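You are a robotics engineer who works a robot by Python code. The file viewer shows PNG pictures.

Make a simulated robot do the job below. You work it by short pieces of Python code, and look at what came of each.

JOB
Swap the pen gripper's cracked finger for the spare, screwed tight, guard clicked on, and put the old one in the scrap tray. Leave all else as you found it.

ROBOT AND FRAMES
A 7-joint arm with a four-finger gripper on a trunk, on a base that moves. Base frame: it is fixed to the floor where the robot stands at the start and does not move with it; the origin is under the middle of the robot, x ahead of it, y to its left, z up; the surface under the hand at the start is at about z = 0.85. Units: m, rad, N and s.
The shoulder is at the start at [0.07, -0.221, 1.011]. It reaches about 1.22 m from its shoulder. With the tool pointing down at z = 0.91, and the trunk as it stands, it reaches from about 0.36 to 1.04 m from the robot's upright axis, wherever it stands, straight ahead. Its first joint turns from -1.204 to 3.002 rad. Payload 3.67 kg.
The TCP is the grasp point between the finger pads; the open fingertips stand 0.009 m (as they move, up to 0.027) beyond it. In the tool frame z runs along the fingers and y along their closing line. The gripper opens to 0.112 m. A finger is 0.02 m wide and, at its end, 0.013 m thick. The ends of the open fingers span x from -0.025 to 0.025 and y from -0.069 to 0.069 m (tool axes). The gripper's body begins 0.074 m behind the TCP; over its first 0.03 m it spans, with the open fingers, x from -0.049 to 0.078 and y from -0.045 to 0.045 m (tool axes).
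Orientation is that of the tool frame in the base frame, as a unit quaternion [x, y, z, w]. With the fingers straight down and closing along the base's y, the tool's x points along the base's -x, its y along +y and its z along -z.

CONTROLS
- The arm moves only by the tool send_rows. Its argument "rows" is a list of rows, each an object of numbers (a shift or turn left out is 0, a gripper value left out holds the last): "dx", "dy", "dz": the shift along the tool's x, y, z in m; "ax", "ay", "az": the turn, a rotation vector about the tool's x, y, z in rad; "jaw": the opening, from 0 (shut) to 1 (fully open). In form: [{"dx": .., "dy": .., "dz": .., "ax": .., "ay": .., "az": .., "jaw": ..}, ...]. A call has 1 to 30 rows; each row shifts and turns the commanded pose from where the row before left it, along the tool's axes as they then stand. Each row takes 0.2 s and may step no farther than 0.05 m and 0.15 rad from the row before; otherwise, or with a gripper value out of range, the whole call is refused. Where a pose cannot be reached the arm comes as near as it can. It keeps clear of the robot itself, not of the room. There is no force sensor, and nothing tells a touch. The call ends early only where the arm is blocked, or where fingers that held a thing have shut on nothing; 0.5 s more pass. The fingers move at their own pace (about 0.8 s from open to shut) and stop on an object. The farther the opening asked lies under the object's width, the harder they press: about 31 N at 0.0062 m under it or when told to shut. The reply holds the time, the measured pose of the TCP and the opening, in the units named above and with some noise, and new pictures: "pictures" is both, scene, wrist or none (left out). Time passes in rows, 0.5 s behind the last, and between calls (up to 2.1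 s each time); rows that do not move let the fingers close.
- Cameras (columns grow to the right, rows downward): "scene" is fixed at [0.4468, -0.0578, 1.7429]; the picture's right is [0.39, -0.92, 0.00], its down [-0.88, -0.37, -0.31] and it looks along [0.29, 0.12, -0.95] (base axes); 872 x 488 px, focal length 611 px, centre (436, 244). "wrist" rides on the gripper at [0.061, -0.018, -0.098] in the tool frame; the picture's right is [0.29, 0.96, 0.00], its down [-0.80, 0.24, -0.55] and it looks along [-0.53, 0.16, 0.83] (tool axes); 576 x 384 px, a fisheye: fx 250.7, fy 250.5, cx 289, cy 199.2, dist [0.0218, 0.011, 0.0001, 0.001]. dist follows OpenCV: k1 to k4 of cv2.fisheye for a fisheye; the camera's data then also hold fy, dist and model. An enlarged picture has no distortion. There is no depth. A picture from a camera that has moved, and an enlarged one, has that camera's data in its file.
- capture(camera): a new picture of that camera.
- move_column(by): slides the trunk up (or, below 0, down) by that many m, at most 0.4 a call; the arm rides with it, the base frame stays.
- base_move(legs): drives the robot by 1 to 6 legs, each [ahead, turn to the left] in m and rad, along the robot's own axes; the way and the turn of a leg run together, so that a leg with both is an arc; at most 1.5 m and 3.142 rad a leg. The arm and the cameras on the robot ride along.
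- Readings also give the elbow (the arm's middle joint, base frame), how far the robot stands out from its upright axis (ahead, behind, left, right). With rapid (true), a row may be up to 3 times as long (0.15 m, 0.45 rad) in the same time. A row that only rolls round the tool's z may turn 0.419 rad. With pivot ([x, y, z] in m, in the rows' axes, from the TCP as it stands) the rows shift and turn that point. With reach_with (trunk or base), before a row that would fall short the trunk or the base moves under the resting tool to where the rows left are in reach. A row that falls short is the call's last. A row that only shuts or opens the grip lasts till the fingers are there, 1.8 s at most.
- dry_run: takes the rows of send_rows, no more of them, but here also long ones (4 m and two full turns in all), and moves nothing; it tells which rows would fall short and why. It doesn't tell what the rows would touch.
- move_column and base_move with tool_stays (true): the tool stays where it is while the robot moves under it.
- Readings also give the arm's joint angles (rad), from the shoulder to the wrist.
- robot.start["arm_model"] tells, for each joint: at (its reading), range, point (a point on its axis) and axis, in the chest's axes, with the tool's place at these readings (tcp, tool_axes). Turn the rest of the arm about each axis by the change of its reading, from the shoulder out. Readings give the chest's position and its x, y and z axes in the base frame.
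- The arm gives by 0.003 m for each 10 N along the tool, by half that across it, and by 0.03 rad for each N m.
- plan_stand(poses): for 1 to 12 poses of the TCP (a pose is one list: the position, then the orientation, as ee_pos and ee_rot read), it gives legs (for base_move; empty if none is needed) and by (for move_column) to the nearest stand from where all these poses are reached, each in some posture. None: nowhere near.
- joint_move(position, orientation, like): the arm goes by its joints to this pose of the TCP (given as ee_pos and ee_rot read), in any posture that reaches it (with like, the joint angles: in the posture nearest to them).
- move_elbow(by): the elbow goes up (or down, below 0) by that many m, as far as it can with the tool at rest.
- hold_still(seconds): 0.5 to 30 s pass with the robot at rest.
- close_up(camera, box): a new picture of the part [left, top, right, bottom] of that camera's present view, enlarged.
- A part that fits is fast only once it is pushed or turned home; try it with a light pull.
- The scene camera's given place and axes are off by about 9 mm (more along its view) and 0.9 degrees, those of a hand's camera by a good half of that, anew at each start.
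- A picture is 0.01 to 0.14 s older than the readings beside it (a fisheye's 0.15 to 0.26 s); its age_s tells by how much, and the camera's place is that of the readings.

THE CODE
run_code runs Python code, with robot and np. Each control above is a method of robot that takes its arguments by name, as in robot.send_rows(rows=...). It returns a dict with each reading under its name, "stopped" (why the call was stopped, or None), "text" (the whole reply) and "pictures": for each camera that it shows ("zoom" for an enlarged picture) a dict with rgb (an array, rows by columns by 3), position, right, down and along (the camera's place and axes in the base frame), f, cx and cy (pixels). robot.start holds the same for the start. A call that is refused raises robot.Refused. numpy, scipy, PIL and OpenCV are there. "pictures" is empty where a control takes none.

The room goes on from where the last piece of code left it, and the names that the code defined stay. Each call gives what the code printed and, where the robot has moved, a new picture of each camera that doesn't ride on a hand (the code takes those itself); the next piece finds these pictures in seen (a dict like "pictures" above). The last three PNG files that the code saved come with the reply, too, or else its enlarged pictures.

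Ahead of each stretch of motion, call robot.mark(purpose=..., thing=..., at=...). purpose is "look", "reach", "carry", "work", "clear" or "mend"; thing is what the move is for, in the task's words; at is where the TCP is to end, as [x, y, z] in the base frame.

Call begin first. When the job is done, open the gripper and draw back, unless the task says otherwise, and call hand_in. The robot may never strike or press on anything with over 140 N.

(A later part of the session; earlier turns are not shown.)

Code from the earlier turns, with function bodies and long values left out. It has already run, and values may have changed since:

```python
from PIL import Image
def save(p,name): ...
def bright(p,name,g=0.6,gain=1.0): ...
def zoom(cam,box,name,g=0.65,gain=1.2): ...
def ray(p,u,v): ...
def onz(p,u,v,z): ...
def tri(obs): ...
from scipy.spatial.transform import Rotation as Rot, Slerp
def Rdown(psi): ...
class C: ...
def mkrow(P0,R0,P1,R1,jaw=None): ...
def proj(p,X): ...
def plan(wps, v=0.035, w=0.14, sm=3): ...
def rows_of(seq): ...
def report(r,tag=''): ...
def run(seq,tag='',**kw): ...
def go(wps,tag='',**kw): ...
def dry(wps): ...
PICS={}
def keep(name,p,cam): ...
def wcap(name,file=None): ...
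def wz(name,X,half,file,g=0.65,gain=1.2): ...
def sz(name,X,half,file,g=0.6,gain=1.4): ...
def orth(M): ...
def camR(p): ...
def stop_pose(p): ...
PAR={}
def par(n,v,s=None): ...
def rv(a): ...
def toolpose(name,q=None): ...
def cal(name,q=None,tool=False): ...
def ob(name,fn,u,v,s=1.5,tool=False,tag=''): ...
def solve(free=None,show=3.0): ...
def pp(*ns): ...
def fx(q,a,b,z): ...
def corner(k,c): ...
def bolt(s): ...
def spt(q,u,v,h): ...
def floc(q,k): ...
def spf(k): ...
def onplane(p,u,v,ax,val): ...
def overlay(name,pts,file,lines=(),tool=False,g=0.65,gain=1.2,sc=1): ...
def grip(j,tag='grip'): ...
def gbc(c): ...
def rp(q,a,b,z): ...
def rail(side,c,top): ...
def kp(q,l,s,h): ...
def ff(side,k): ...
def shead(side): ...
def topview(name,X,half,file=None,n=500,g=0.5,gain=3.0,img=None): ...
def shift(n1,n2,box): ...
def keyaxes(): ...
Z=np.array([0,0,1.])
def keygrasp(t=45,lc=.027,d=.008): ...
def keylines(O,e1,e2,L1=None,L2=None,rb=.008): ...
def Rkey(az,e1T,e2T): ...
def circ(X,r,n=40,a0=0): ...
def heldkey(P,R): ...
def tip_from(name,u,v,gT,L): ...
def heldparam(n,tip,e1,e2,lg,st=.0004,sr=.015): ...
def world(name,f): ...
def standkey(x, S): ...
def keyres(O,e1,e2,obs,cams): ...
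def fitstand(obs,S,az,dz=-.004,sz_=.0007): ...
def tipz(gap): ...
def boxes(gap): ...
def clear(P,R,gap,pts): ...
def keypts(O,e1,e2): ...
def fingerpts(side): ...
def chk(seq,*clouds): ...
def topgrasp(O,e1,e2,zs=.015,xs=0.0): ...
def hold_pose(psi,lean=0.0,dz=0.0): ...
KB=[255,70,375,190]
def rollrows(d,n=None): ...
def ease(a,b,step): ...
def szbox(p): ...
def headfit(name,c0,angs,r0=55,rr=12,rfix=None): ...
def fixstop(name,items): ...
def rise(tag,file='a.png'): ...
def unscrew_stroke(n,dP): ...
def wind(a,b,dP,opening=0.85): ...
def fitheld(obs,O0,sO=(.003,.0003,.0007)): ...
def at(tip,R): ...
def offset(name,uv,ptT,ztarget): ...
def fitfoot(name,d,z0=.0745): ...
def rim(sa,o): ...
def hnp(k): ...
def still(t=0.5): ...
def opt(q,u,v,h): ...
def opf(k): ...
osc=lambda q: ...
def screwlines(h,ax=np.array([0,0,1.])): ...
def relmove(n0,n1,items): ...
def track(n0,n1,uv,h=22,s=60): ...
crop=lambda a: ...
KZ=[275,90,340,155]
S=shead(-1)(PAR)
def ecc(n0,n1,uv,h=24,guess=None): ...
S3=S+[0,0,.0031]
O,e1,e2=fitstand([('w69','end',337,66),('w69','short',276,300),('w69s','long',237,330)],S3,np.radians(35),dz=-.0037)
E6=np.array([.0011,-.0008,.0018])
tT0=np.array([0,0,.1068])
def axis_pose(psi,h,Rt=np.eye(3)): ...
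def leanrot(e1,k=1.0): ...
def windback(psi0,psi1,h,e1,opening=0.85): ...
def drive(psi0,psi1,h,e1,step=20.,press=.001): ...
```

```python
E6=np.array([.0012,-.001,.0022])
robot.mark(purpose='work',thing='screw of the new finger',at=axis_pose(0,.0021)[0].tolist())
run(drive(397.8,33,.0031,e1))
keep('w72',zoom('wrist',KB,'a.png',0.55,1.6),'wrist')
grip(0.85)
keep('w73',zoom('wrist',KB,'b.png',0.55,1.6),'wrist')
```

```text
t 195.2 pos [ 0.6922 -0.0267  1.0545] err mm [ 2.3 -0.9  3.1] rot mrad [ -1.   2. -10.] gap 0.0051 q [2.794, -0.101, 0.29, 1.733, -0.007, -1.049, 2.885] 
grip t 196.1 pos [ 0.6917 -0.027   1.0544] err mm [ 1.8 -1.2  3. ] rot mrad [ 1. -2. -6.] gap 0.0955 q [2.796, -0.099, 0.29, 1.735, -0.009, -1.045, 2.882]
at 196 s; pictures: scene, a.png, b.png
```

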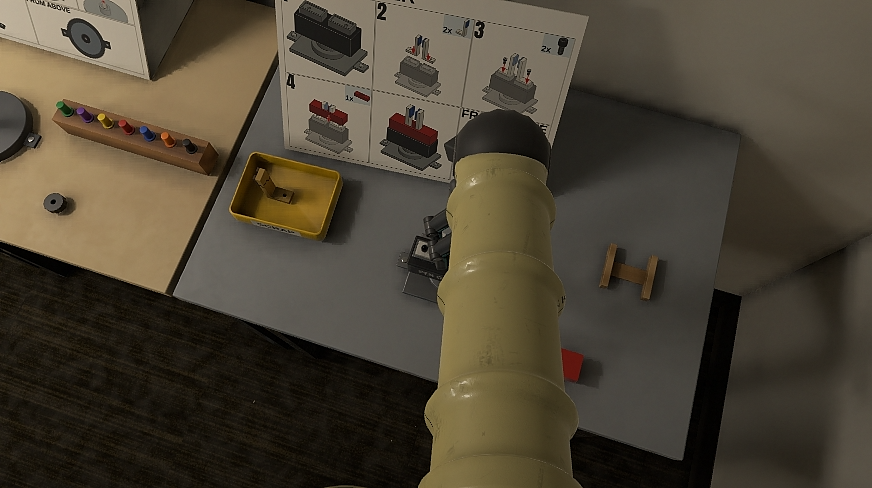

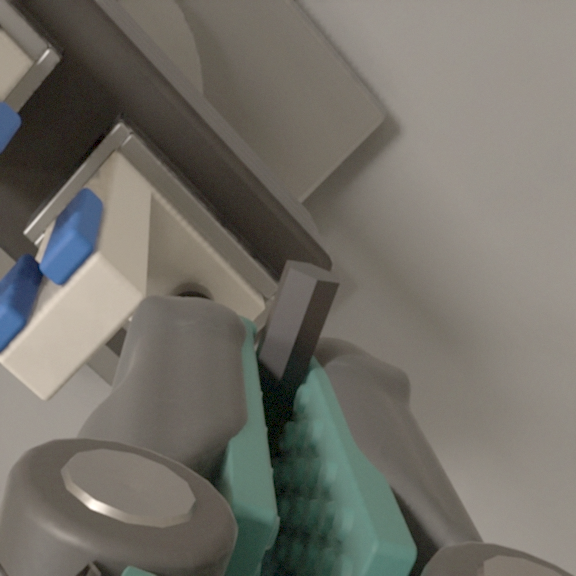

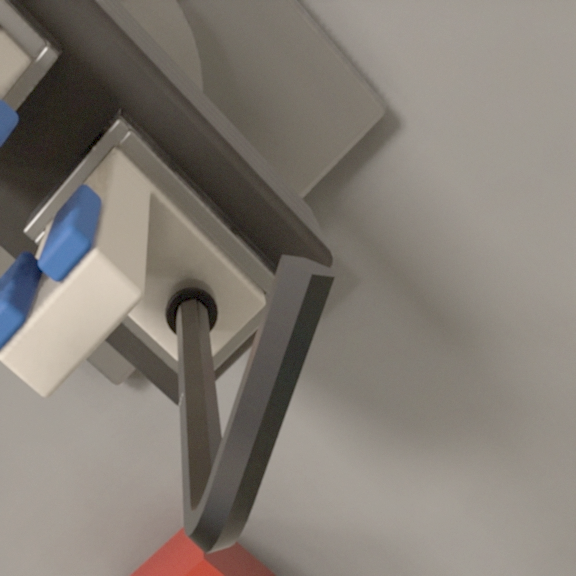

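```python
def windback0(psi0,psi1,h,opening=0.85):
    P=axis_pose(0,h)[0]; return [(P,Rdown(p),opening) for p in ease(psi0,psi1,22.7)]
def drive0(psi0,psi1,h,step=20.2,press=.001):
    P=axis_pose(0,h-press)[0]; return [(C.P,C.R,0.)]+[(P,Rdown(p),0.) for p in ease(psi0,psi1,step)]
E6=np.array([.0014,-.001,.0024])
robot.mark(purpose='work',thing='screw of the new finger',at=axis_pose(0,.0011)[0].tolist())
run(windback0(33,394.3,.0021)); h=rise('r12'); keep('w74',zoom('wrist',KB,'b.png',0.55,1.6),'wrist'); s=shift('w73','w74',(265,245,345,320)); print(s)
if abs(h-2.12)<.25 and np.abs(s[1]).max()<25:
    run(drive0(394.3,33,.0021)); grip(0.85)
    keep('w75',zoom('wrist',KB,'c.png',0.55,1.6),'wrist')
```

```text
t 200.1 pos [ 0.6907 -0.028   1.0542] err mm [ 1.  -2.2  3. ] rot mrad [ 1. -2. -4.] gap 0.0955 q [2.059, 0.541, 1.457, 1.737, -1.136, -1.641, -2.55] 
match 0.99 [ 1.1544 -4.4122] rise mm 1.97
(0.985, array([-6.3845, -3.1019]))
 t 205.6 pos [ 0.6916 -0.0275  1.0528] err mm [ 1.9 -1.7  2.6] rot mrad [-4.  1. -0.] gap 0.005 q [2.793, -0.098, 0.295, 1.735, -0.017, -1.045, 2.885] 
grip t 206.8 pos [ 0.6913 -0.0277  1.0532] err mm [ 1.6 -1.9  3. ] rot mrad [ 0.  0. -4.] gap 0.0952 q [2.794, -0.096, 0.295, 1.737, -0.016, -1.044, 2.887]
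at 207 s; pictures: scene, a.png, b.png, c.png
```

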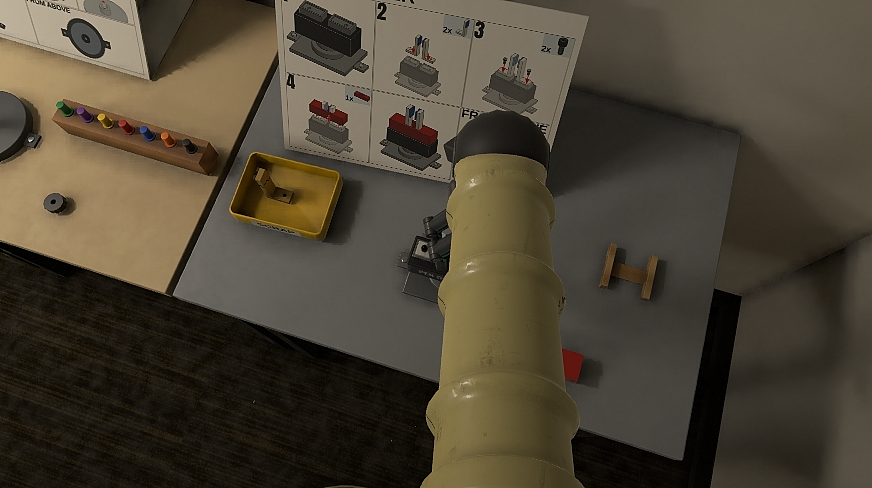

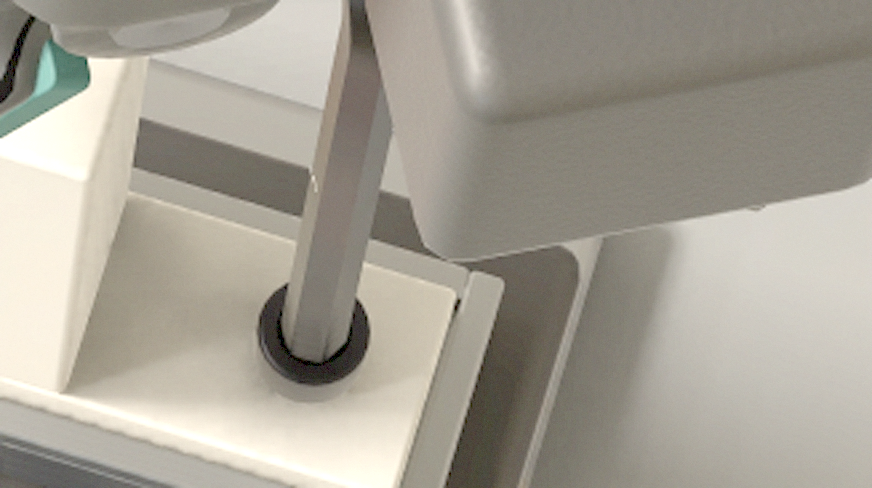

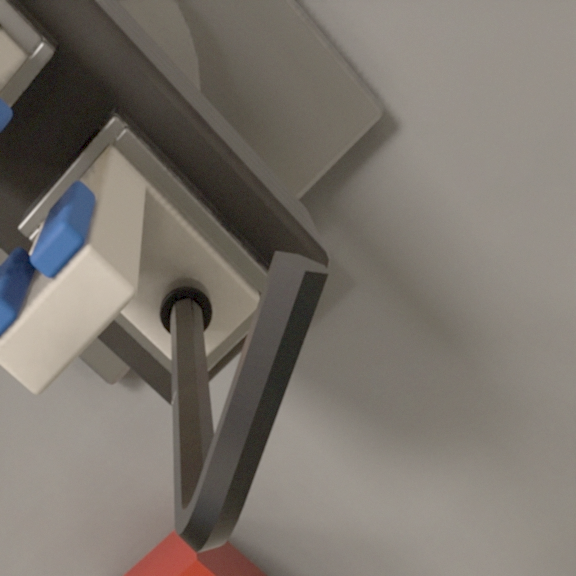

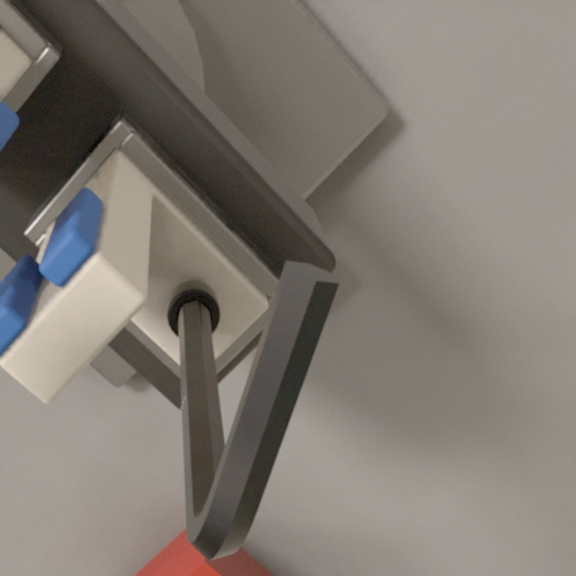

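```python
E6=np.array([.0012,-.0014,.0026])
robot.mark(purpose='work',thing='screw of the new finger',at=axis_pose(0,0)[0].tolist())
run(windback0(33,394.3,.001)); h=rise('r13'); keep('w76',zoom('wrist',KB,'x.png',0.55,1.6),'wrist'); s=shift('w73','w76',(265,245,345,320)); print(s)
if abs(h-1.05)<.25 and np.abs(s[1]).max()<25:
    sq=drive0(394.3,95,.001); run(sq[:1]); keep('w77',zoom('wrist',KB,'b.png',0.55,1.6),'wrist')
    run(sq[1:]+[sq[-1]]); keep('w78',zoom('wrist',KB,'c.png',0.55,1.6),'wrist')
    print(Rot.from_matrix(stop_pose(PICS['w78'])[1]@C.R.T).as_rotvec()*1e3, C.r.get("joints allow a turn about the tool's z of"))
for f in 'abc': Image.open(f+'.png').save(f+'.png')
```

```text
t 211.0 pos [ 0.6918 -0.0277  1.0528] err mm [ 1.9 -2.3  2.9] rot mrad [ 3. -1. -4.] gap 0.0952 q [2.059, 0.539, 1.456, 1.737, -1.136, -1.639, -2.548] 
match 0.99 [ 0.4562 -1.1219] rise mm 0.96
(0.973, array([-0.1192, 13.7628]))
 t 212.2 pos [ 0.6914 -0.0278  1.0528] err mm [ 1.5 -2.4  2.9] rot mrad [ 0.  0. -6.] gap 0.0048 q [2.059, 0.539, 1.454, 1.737, -1.134, -1.639, -2.548] 
 t 216.0 pos [ 0.6909 -0.0251  1.0516] err mm [1.  0.3 2.7] rot mrad [ 4.  2. -7.] gap 0.0048 q [2.695, 0.129, 0.524, 1.738, -0.361, -1.091, 2.101] 
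[ 3.2472  0.928  -6.3082] [1.396, -5.76]
at 216 s; pictures: scene, a.png, b.png, c.png
```

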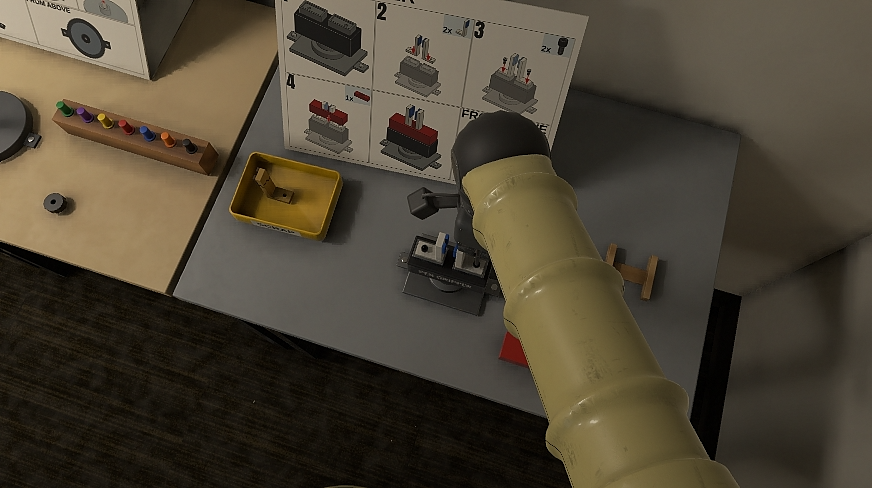

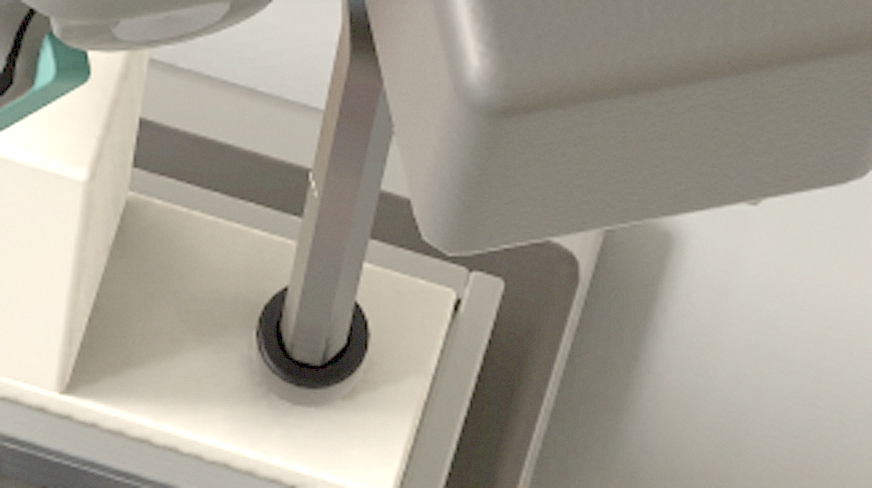

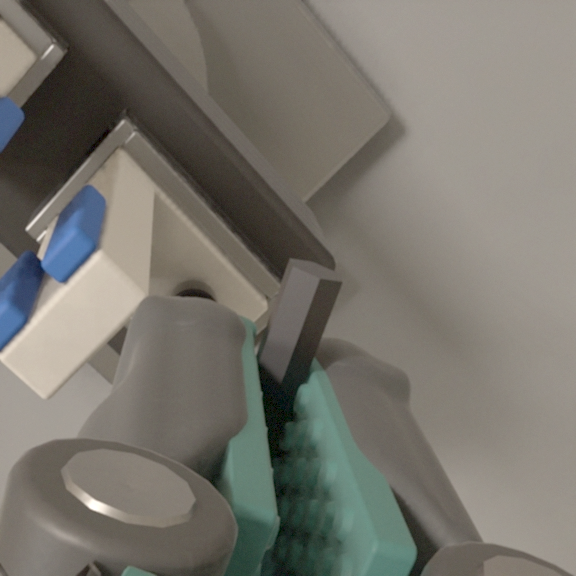

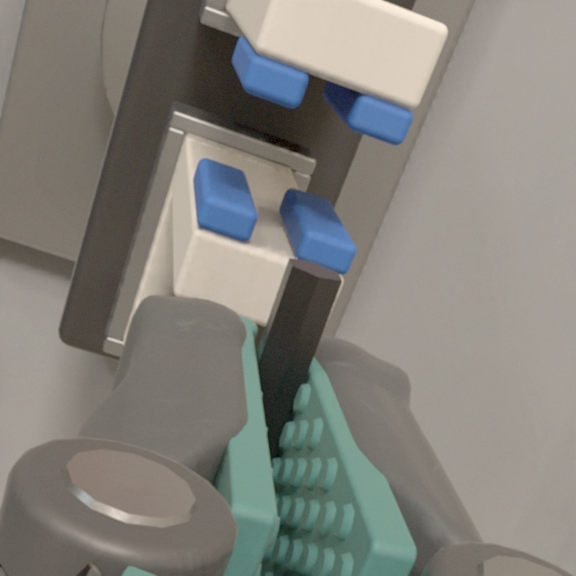

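```python
def creep(p0,p1,tag,file):
    n=int(np.ceil(abs(p1-p0)/5)); run([(C.P,Rdown(p),0.) for p in np.linspace(p0,p1,n+1)[1:]])
    keep(tag,zoom('wrist',KB,file,0.55,1.6),'wrist'); e=Rot.from_matrix(stop_pose(PICS[tag])[1]@C.R.T).as_rotvec()*1e3; print(p1,'lag mrad',e.round(1)); return e[2],C.r['finger_gap']
psi=95
for p,f in((72,'a.png'),(52,'b.png'),(35,'c.png')):
    lag,gap=creep(psi,p,'wt%d'%p,f); psi=p
    if lag>8 or gap>.0058: break
```

```text
t 217.2 pos [ 0.6913 -0.0253  1.0516] err mm [1.4 0.1 2.7] rot mrad [-1.  2.  0.] gap 0.0048 q [2.733, 0.051, 0.44, 1.737, -0.243, -1.063, 2.396] 
72 lag mrad [0.5 0.4 0.1]
 t 218.5 pos [ 0.691  -0.0249  1.0515] err mm [1.1 0.5 2.6] rot mrad [-4.  0. -4.] gap 0.0048 q [2.766, -0.019, 0.372, 1.738, -0.14, -1.047, 2.662] 
52 lag mrad [-3.8 -1.3 -3.4]
 t 219.6 pos [ 0.6912 -0.0253  1.0515] err mm [1.3 0.1 2.6] rot mrad [ 3. -1. -2.] gap 0.0048 q [2.787, -0.08, 0.309, 1.74, -0.038, -1.038, 2.871] 
35 lag mrad [ 1.6 -2.  -1.2]
at 220 s; pictures: scene, a.png, b.png, c.png
```

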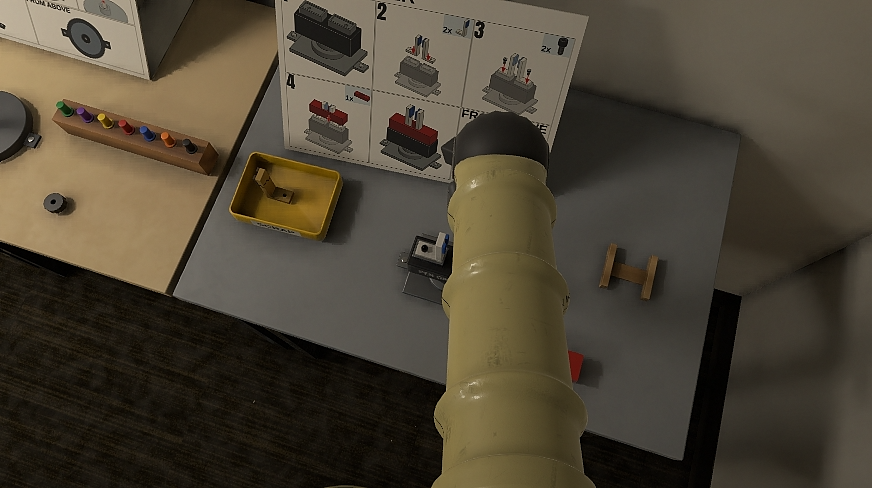

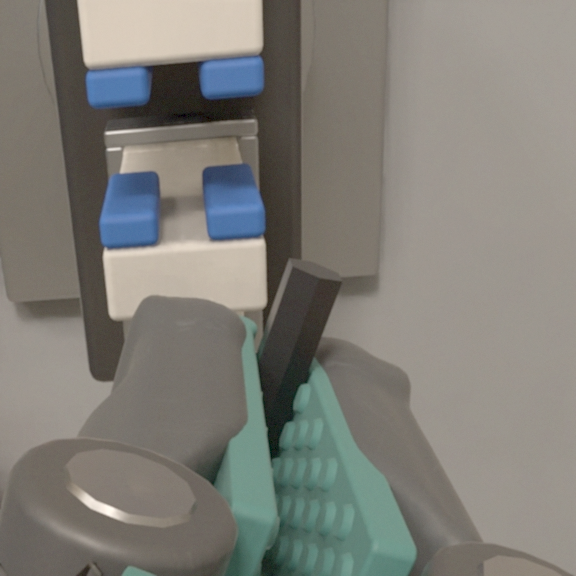

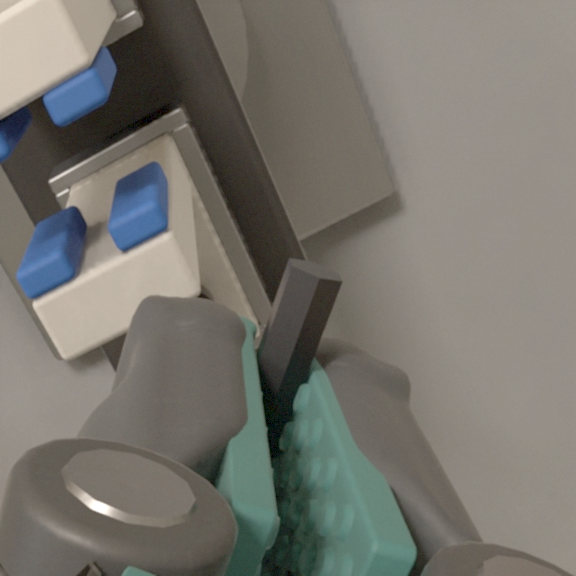

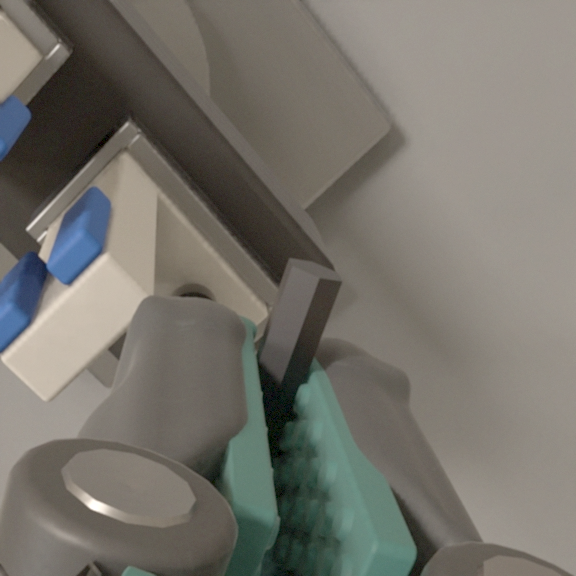

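```python
R0=C.R.copy(); P0=C.P.copy(); P1=P0+R0@np.array([-.007,0,0])
robot.mark(purpose='work',thing='screw of the new finger',at=(P0+R0@np.array([.007,0,0])).tolist())
run([(P0,R0,0.16),((P0+P1)/2,R0,0.16),(P1,R0,0.16)])
keep('w80',zoom('wrist',KB,'a.png',0.55,1.6),'wrist'); keep('w80z',zoom('wrist',KZ,'b.png',0.55,1.8),'wrist')
```

```text
t 220.9 pos [ 0.6866 -0.0308  1.0517] err mm [ 2.5 -1.4  2.8] rot mrad [ 4. -1. -3.] gap 0.018 q [2.803, -0.093, 0.291, 1.756, -0.01, -1.031, 2.847]
at 221 s; pictures: scene, a.png, b.png
```

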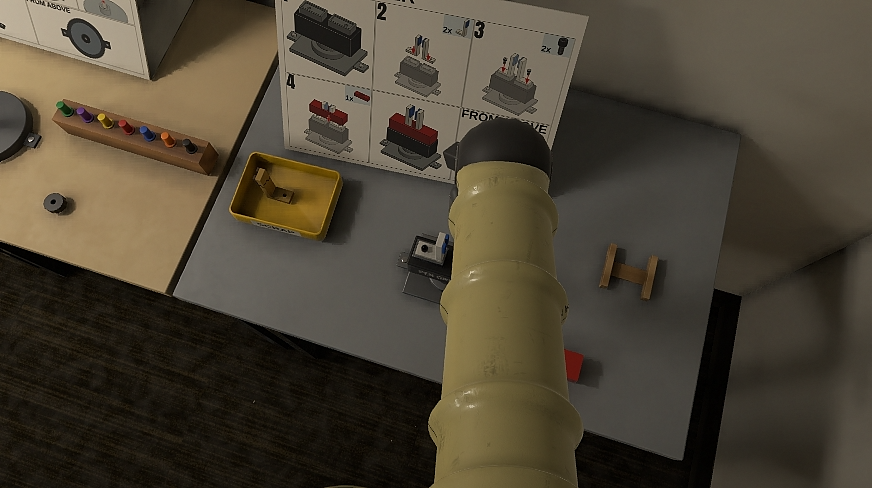

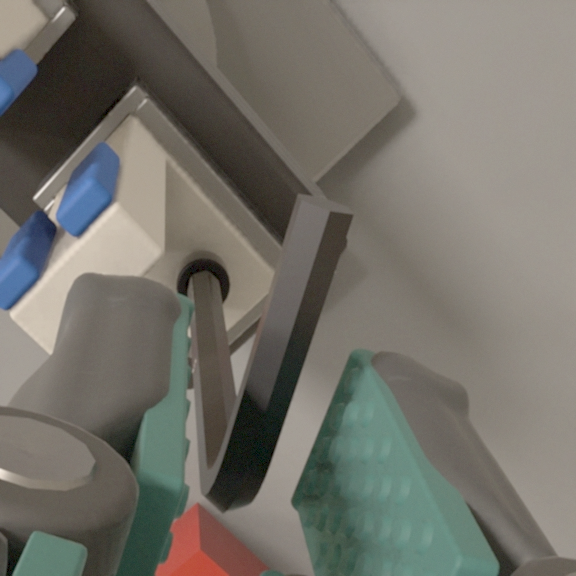

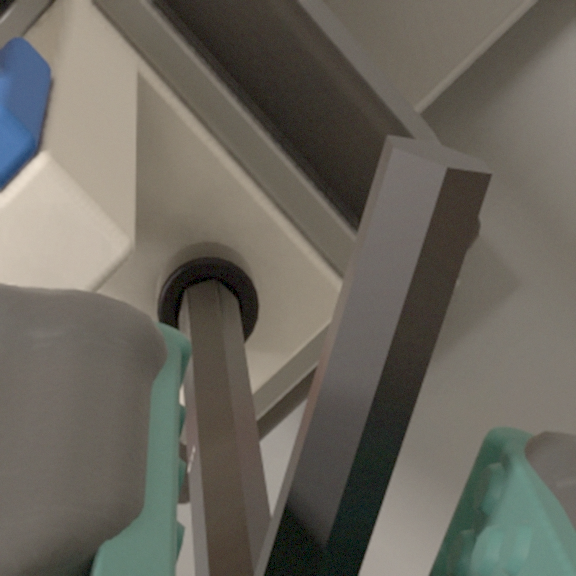

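```python
run([(P1,R0,0.)]+[(P1+[0,0,z],R0,0.) for z in(.001,.003,.006,.009)])
assert 0.004<C.r['finger_gap']<0.007
keep('w81z',zoom('wrist',KZ,'a.png',0.5,2.2),'wrist')
```

```text
t 222.6 pos [ 0.6861 -0.0303  1.0603] err mm [ 2.  -0.9  2.4] rot mrad [-4.  1. -3.] gap 0.0051 q [2.81, -0.096, 0.29, 1.745, -0.01, -1.054, 2.845]
at 223 s; pictures: scene, a.png
```

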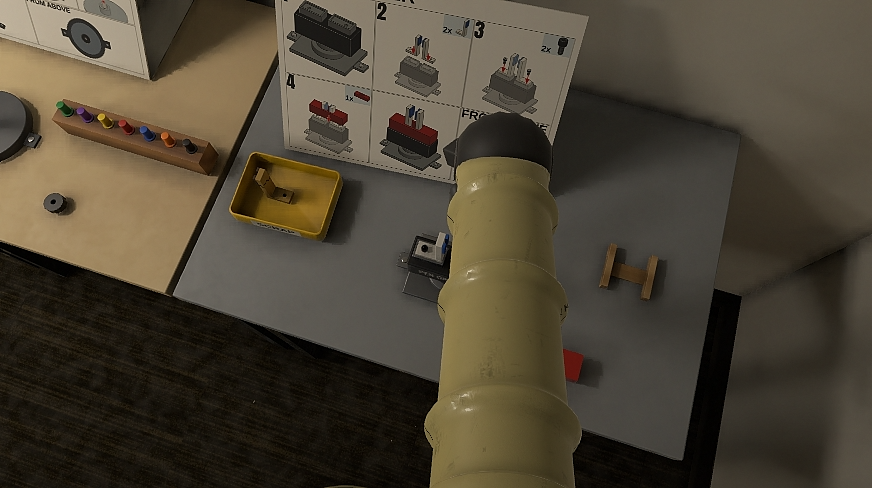

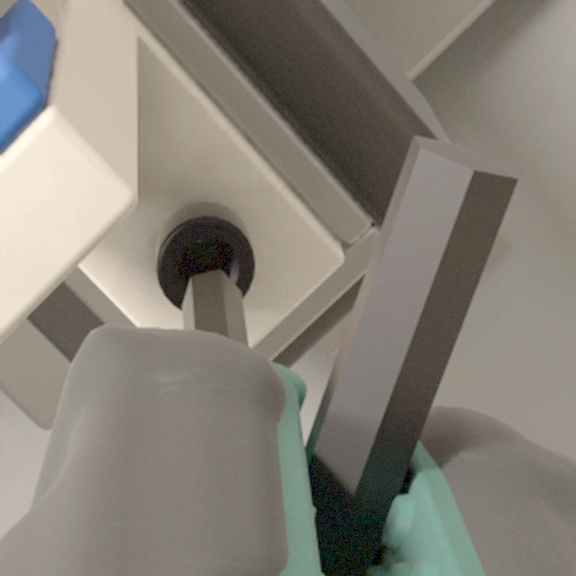

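```python
OT,e1T,e2T=fitheld([('w81z','tip',212,299),('w81z','end',463,158),('w81z','short',371,420)],np.array([.007,0,.0145]))
tipT=OT+e1T*PAR['kd'][0]
ERR=np.array([.0012,-.0006,.0026])
tp0=C.P+C.R@tipT; RL=Rkey(np.radians(217.5),e1T,e2T); tp1=S+[0,0,.0022]-ERR
angs=ease(35,217.5,8.2); seq=[]
for a in angs:
    k=(a-35)/182.5; R=Rkey(np.radians(a),e1T,e2T); seq.append((tp0+(tp1-tp0)*k**3-R@tipT,R,0.))
robot.mark(purpose='carry',thing='hex key',at=(seq[-1][0]-[0,0,.006]).tolist())
run(seq+[seq[-1]]*2)
keep('w82z',zoom('wrist',KZ,'a.png',0.5,2.8),'wrist')
P,R=toolpose('w82z'); print((P+R@tipT-S)*1e3, proj(cal('w82z'),[S,P+R@tipT]))
```

```text
O [0.007  0.0002 0.0143] rot deg [-0.4366 -0.9477 -0.347 ] tip [0.0054 0.0009 0.1065] res [-0.  -0.   0.3  0.1  0.6 -0.   0.7 -0.3 -0.2 -0.3 -0.2]
 t 228.2 pos [ 0.698  -0.0235  1.0577] err mm [ 2.3 -1.6  3.2] rot mrad [ 1. -3. -7.] gap 0.0051 q [2.421, 0.396, 0.962, 1.707, -0.819, -1.353, 0.332] 
[ 1.5597 -0.8713  2.1943] [[229.5686 290.3135]
 [211.9934 298.976 ]]
at 228 s; pictures: scene, a.png
```

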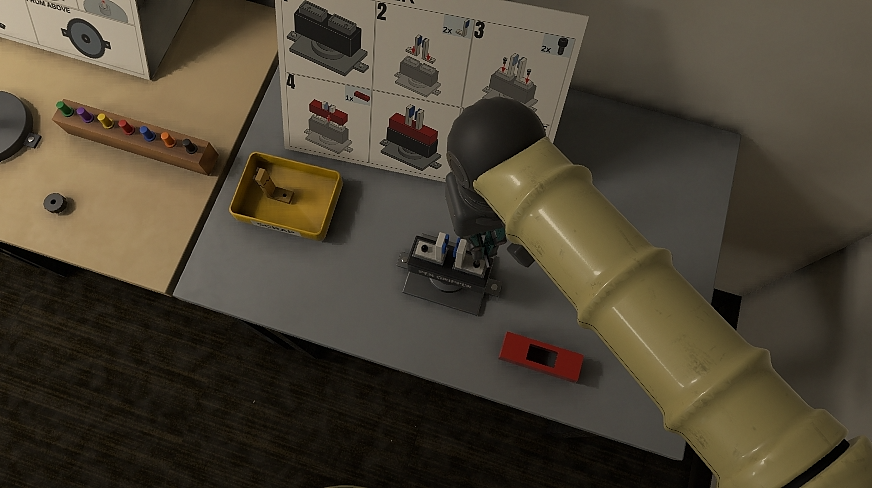

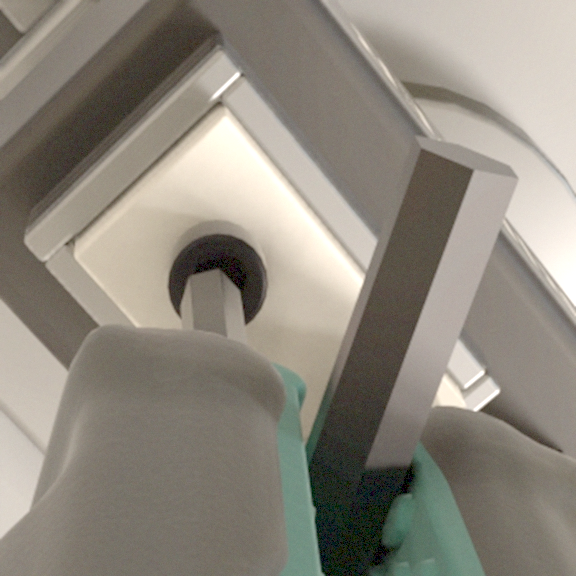

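```python
tipT=onplane(cal('w82z',tool=True),210.5,298,2,tipT[2])
d=offset('w82z',(217,284),tipT,S[2]); print(d*1e3)
P0=C.P.copy(); dd=np.array([d[0],d[1],0])*.85
run([(P0+dd+[0,0,z],C.R,0.) for z in(-.0004,-.0012,-.0022,-.0034,-.0048,-.006,-.007,-.007)])
keep('w83z',zoom('wrist',KZ,'a.png',0.5,2.2),'wrist')
P,R=toolpose('w83z'); print((P+R@tipT-S)*1e3, proj(cal('w83z',tool=True),[tipT-e1T*z for z in(0,.002,.004)]))
zc=1.0572
items=[(uv,ecc('w82z','w83z',uv,h),zc-z) for uv,z,h in(((225,85),.938,24),((45,245),.938,22),((478,388),.938,20))]
relmove('w82z','w83z',items)
```

```text
[-0.9901 -0.1978 -2.1966]
 t 229.9 pos [ 0.6969 -0.0238  1.0521] err mm [ 2.1 -1.7  4.6] rot mrad [ 4. -4. -7.] gap 0.0051 q [2.417, 0.396, 0.958, 1.716, -0.82, -1.34, 0.335] 
[ 0.5692 -0.6618 -3.2338] [[210.5    298.    ]
 [211.0593 303.7031]
 [211.6285 309.5078]]
hand moved (tool mm) [ 2.8817 -0.0489 -4.22  ] [-3.8  0.3  4.6 -7.6 -0.7  7.6]
at 230 s; pictures: scene, a.png
```

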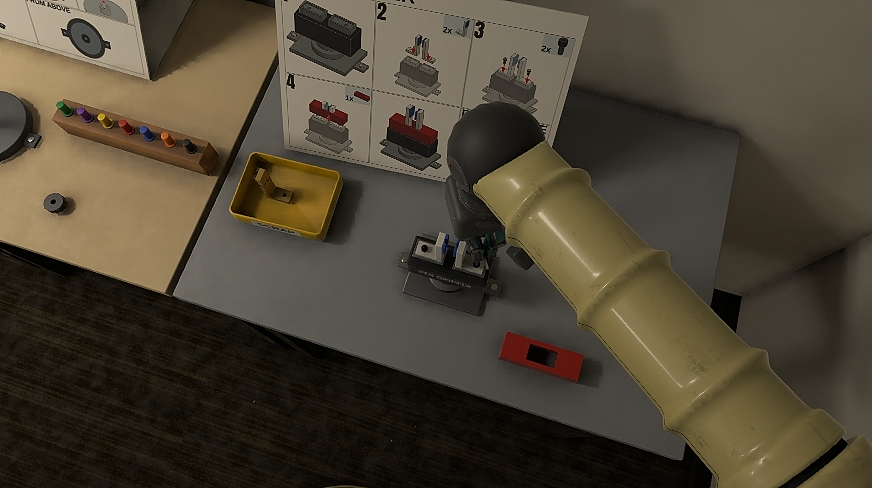

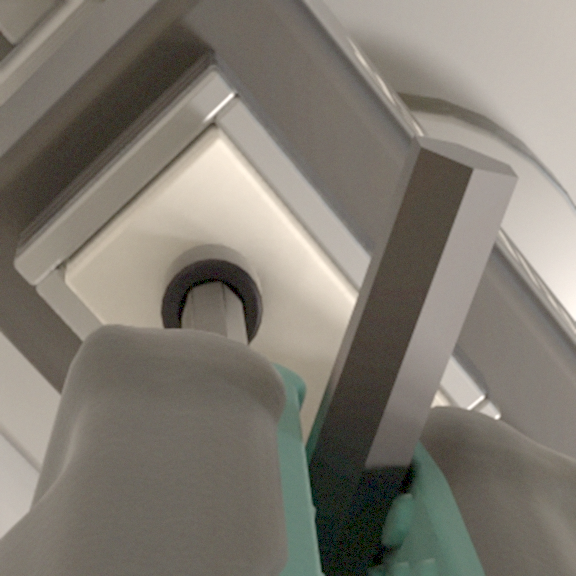

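```python
PIV=C.P+C.R@tipT; RT0=C.R.copy(); AZ0=217.5
def tpose(az):
    R=rv([0,0,np.radians(az-AZ0)])@RT0; return PIV-R@tipT,R
def tighten(a0,a1,file):
    n=int(np.ceil(abs(a1-a0)/5)); run([(*tpose(a),0.) for a in np.linspace(a0,a1,n+1)[1:]])
    tag='wu%d'%a1; keep(tag,zoom('wrist',KZ,file,0.5,2.2),'wrist'); e=Rot.from_matrix(stop_pose(PICS[tag])[1]@C.R.T).as_rotvec()*1e3; print(a1,'lag mrad',e.round(1)); return e[2],C.r['finger_gap']
az=217.5
for p,f in((202,'a.png'),(187,'b.png'),(172,'c.png')):
    lag,gap=tighten(az,p,f); az=p
    if lag>4 or gap>.0058: break
```

```text
t 231.2 pos [ 0.6978 -0.0248  1.0515] err mm [ 2. -1.  4.] rot mrad [ 2.  2. -2.] gap 0.0051 q [2.45, 0.375, 0.908, 1.712, -0.773, -1.316, 0.559] 
202 lag mrad [ 3.6  2.3 -1. ]
 t 232.0 pos [ 0.6982 -0.0254  1.0527] err mm [1.9 0.2 5.2] rot mrad [ 0.  4. 12.] gap 0.006 q [2.48, 0.353, 0.857, 1.709, -0.728, -1.29, 0.775] 
187 lag mrad [-0.6  4.1 11. ]
at 232 s; pictures: scene, a.png, b.png
```

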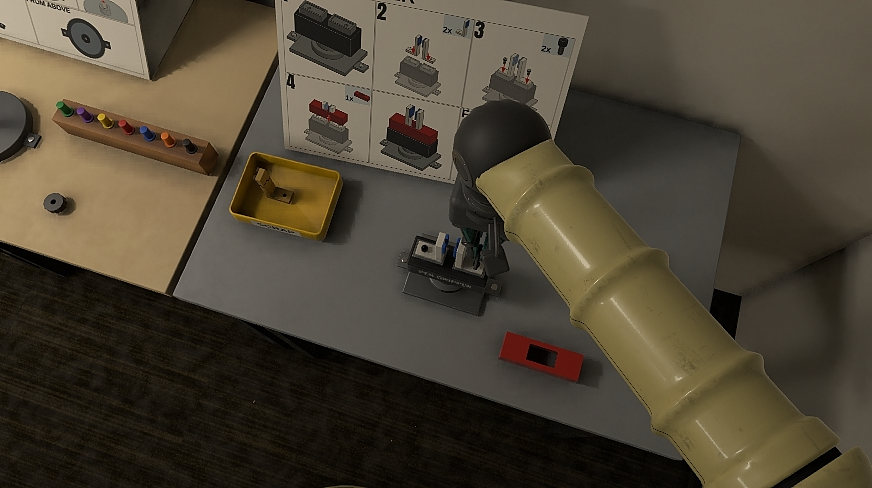

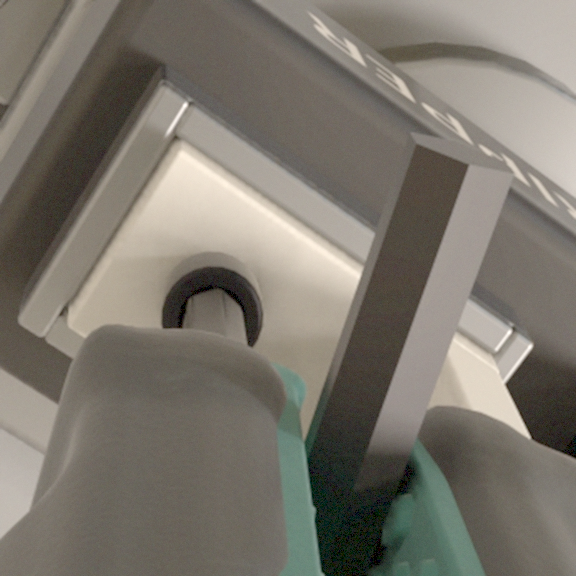

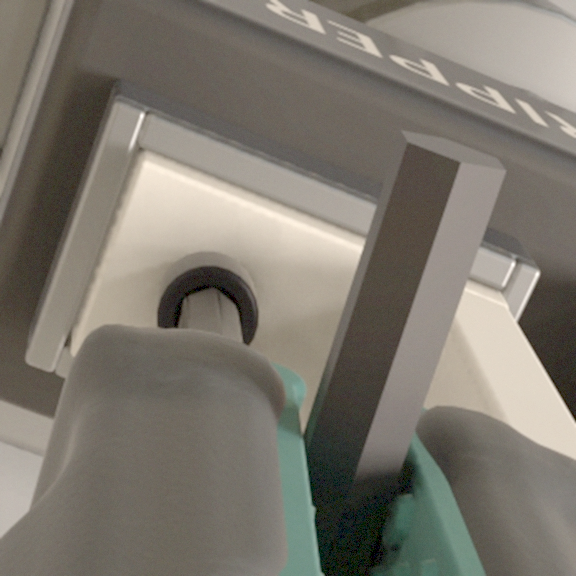

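```python
KS=[455,235,500,275]
keep('s40',zoom('scene',KS,'b.png',.55,1.8),'scene')
lag,gap=tighten(187,182,'a.png'); az=182
keep('s41',zoom('scene',KS,'c.png',.55,1.8),'scene')
for f in 'abc': Image.open(f+'.png').save(f+'.png')
```

```text
t 232.6 pos [ 0.6978 -0.0285  1.0524] err mm [ 1.5 -2.3  4.9] rot mrad [2. 4. 3.] gap 0.006 q [2.494, 0.342, 0.834, 1.71, -0.707, -1.274, 0.852] 
182 lag mrad [2.4 3.8 3.5]
at 233 s; pictures: scene, a.png, b.png, c.png
```

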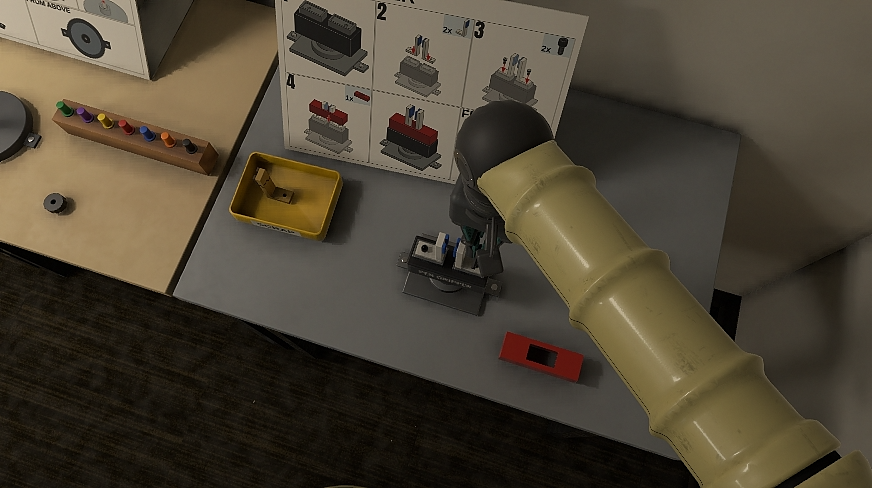

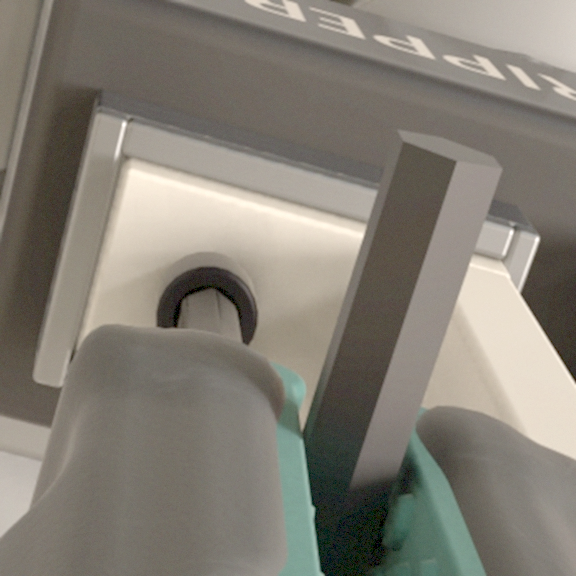

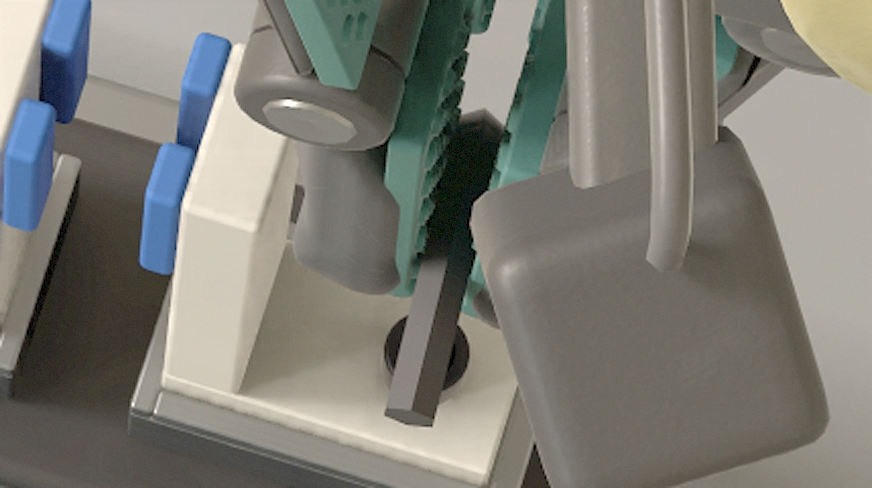

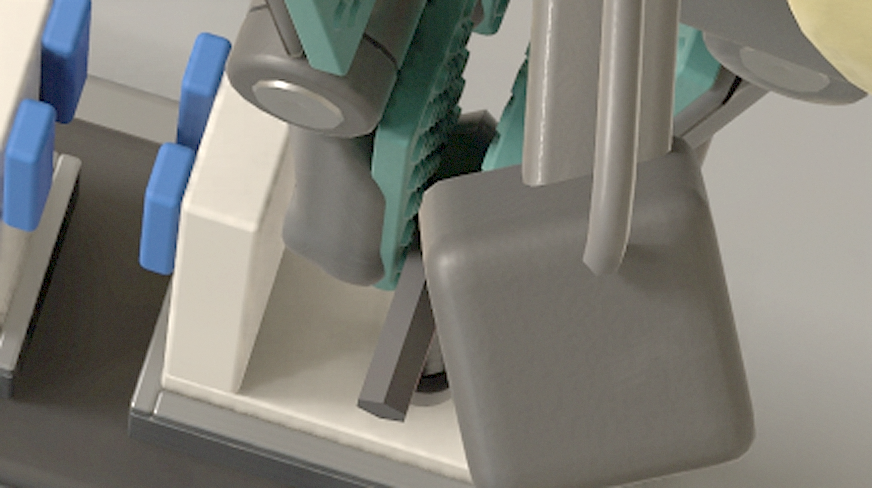

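```python
lag,gap=tighten(182,176,'a.png'); az=176
keep('s42',zoom('scene',KS,'b.png',.55,1.8),'scene')
```

```text
t 233.4 pos [ 0.6986 -0.0281  1.052 ] err mm [ 2.3 -1.1  4.5] rot mrad [5. 3. 8.] gap 0.006 q [2.503, 0.342, 0.824, 1.712, -0.696, -1.265, 0.944] 
176 lag mrad [5.3 2.8 6. ]
at 233 s; pictures: scene, a.png, b.png
```

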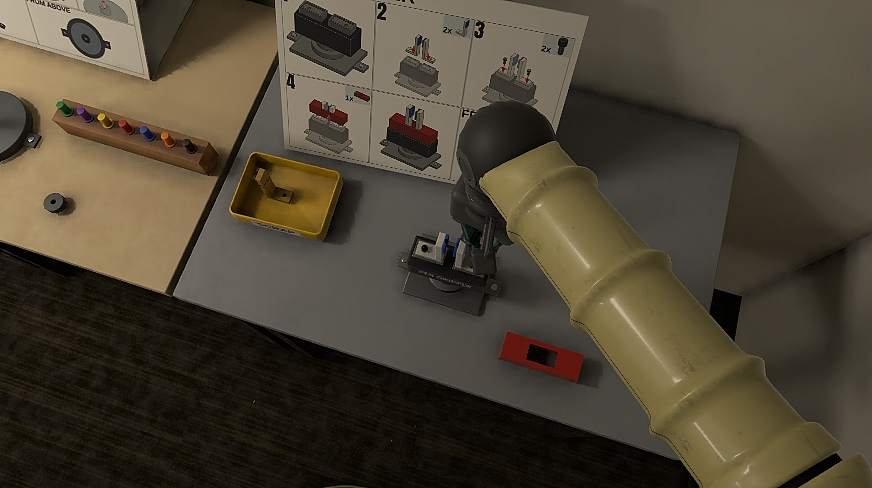

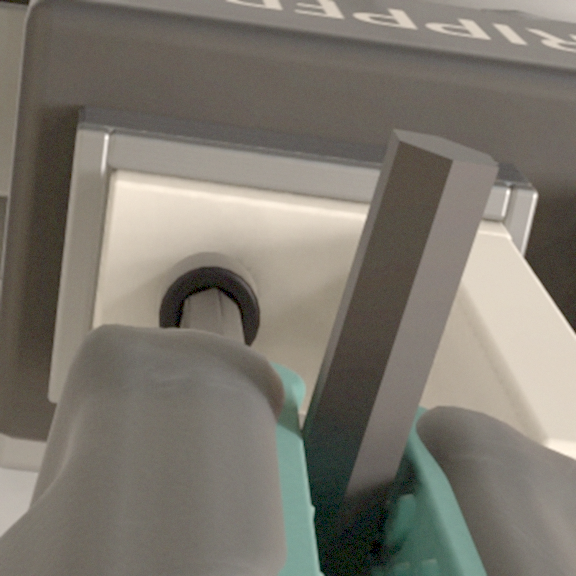

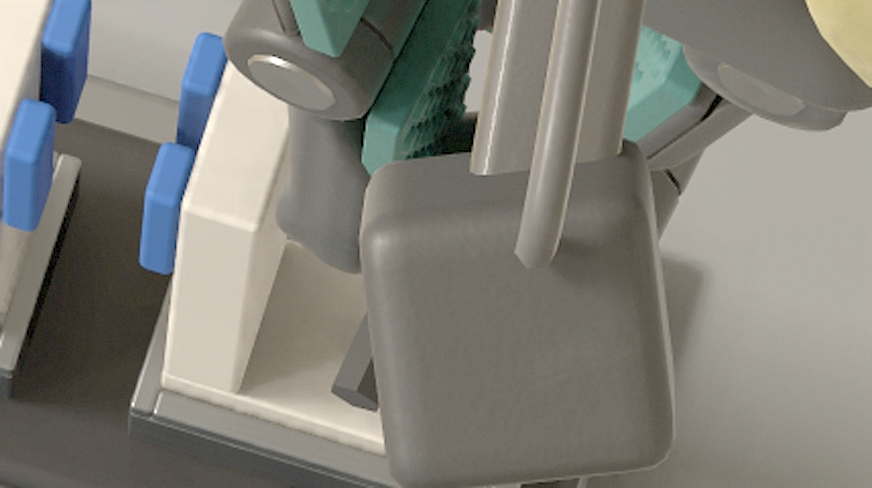

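```python
lag,gap=tighten(176,181,'a.png'); az=181
keep('s43',zoom('scene',KS,'b.png',.55,1.8),'scene')
for n in('wu202','wu187','wu182','wu176','wu181'): print(n,np.round(ecc('w83z',n,(462,185),20),1))
```

```text
t 233.8 pos [ 0.6979 -0.0268  1.0516] err mm [ 1.6 -0.4  4.1] rot mrad [-2. -3. -9.] gap 0.0052 q [2.498, 0.342, 0.833, 1.714, -0.71, -1.271, 0.885] 
181 lag mrad [-0.5 -2.7 -9.7]
wu202 [457.4 181.4]
wu187 [449.3 179.3]
wu182 [445.5 178.3]
wu176 [441.9 177.5]
wu181 [451.6 181.9]
at 234 s; pictures: scene, a.png, b.png
```

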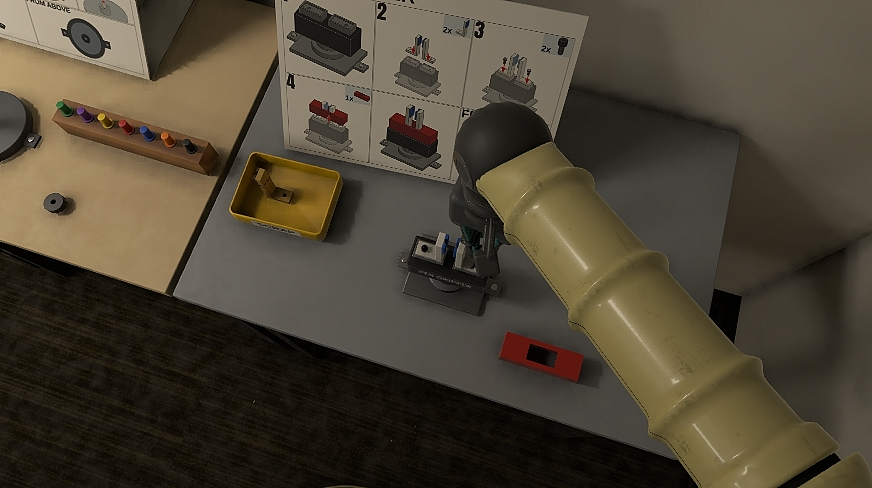

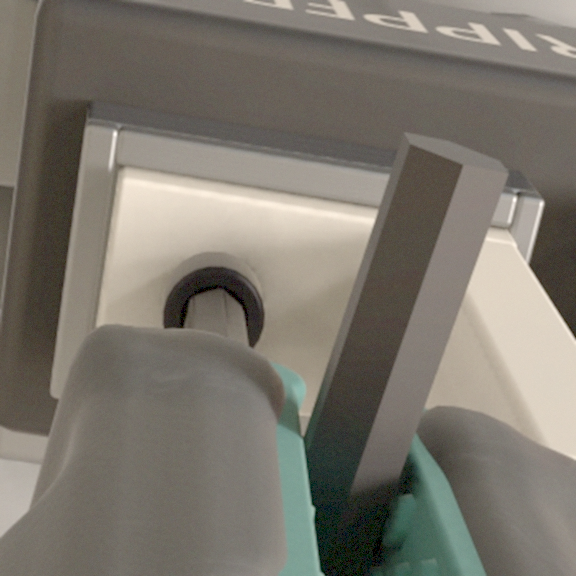

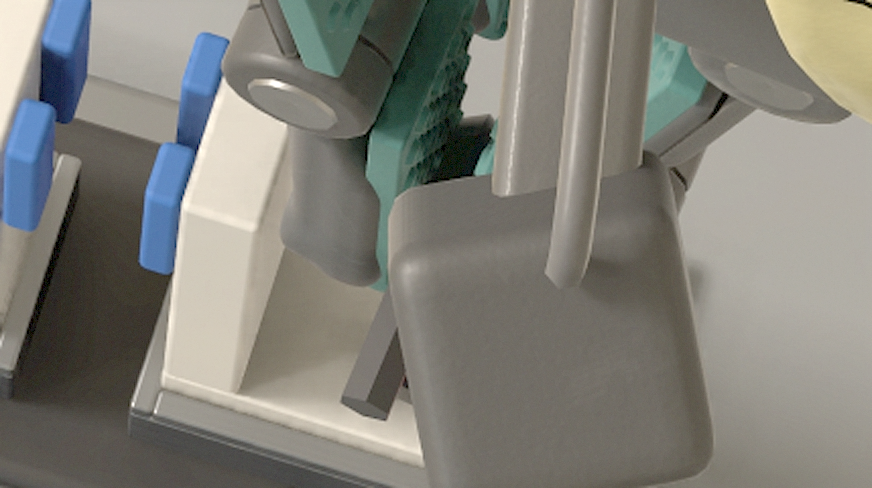

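```python
robot.mark(purpose='work',thing='screw of the new finger',at=tpose(160)[0].tolist())
for p,f in((169,'a.png'),(162,'b.png')):
    lag,gap=tighten(az,p,f); az=p; e=ecc('w83z','wu%d'%p,(462,185),20); print(np.round(e,1))
    if lag>18 or gap>.0072 or e[0]<420: break
keep('s44',zoom('scene',KS,'c.png',.55,1.8),'scene')
```

```text
t 234.8 pos [ 0.6972 -0.0292  1.0525] err mm [ 1.  -1.3  5. ] rot mrad [ 5.  4. 10.] gap 0.0058 q [2.524, 0.321, 0.789, 1.71, -0.661, -1.248, 1.033] 
169 lag mrad [ 3.9  3.8 10.4]
[439.1 178.7]
 t 235.4 pos [ 0.6986 -0.029   1.0514] err mm [ 2.6 -0.3  3.9] rot mrad [ 4.  4. 19.] gap 0.0059 q [2.534, 0.314, 0.771, 1.71, -0.644, -1.239, 1.134] 
162 lag mrad [ 4.6  4.2 18.2]
[474.1 198.7]
at 235 s; pictures: scene, a.png, b.png, c.png
```

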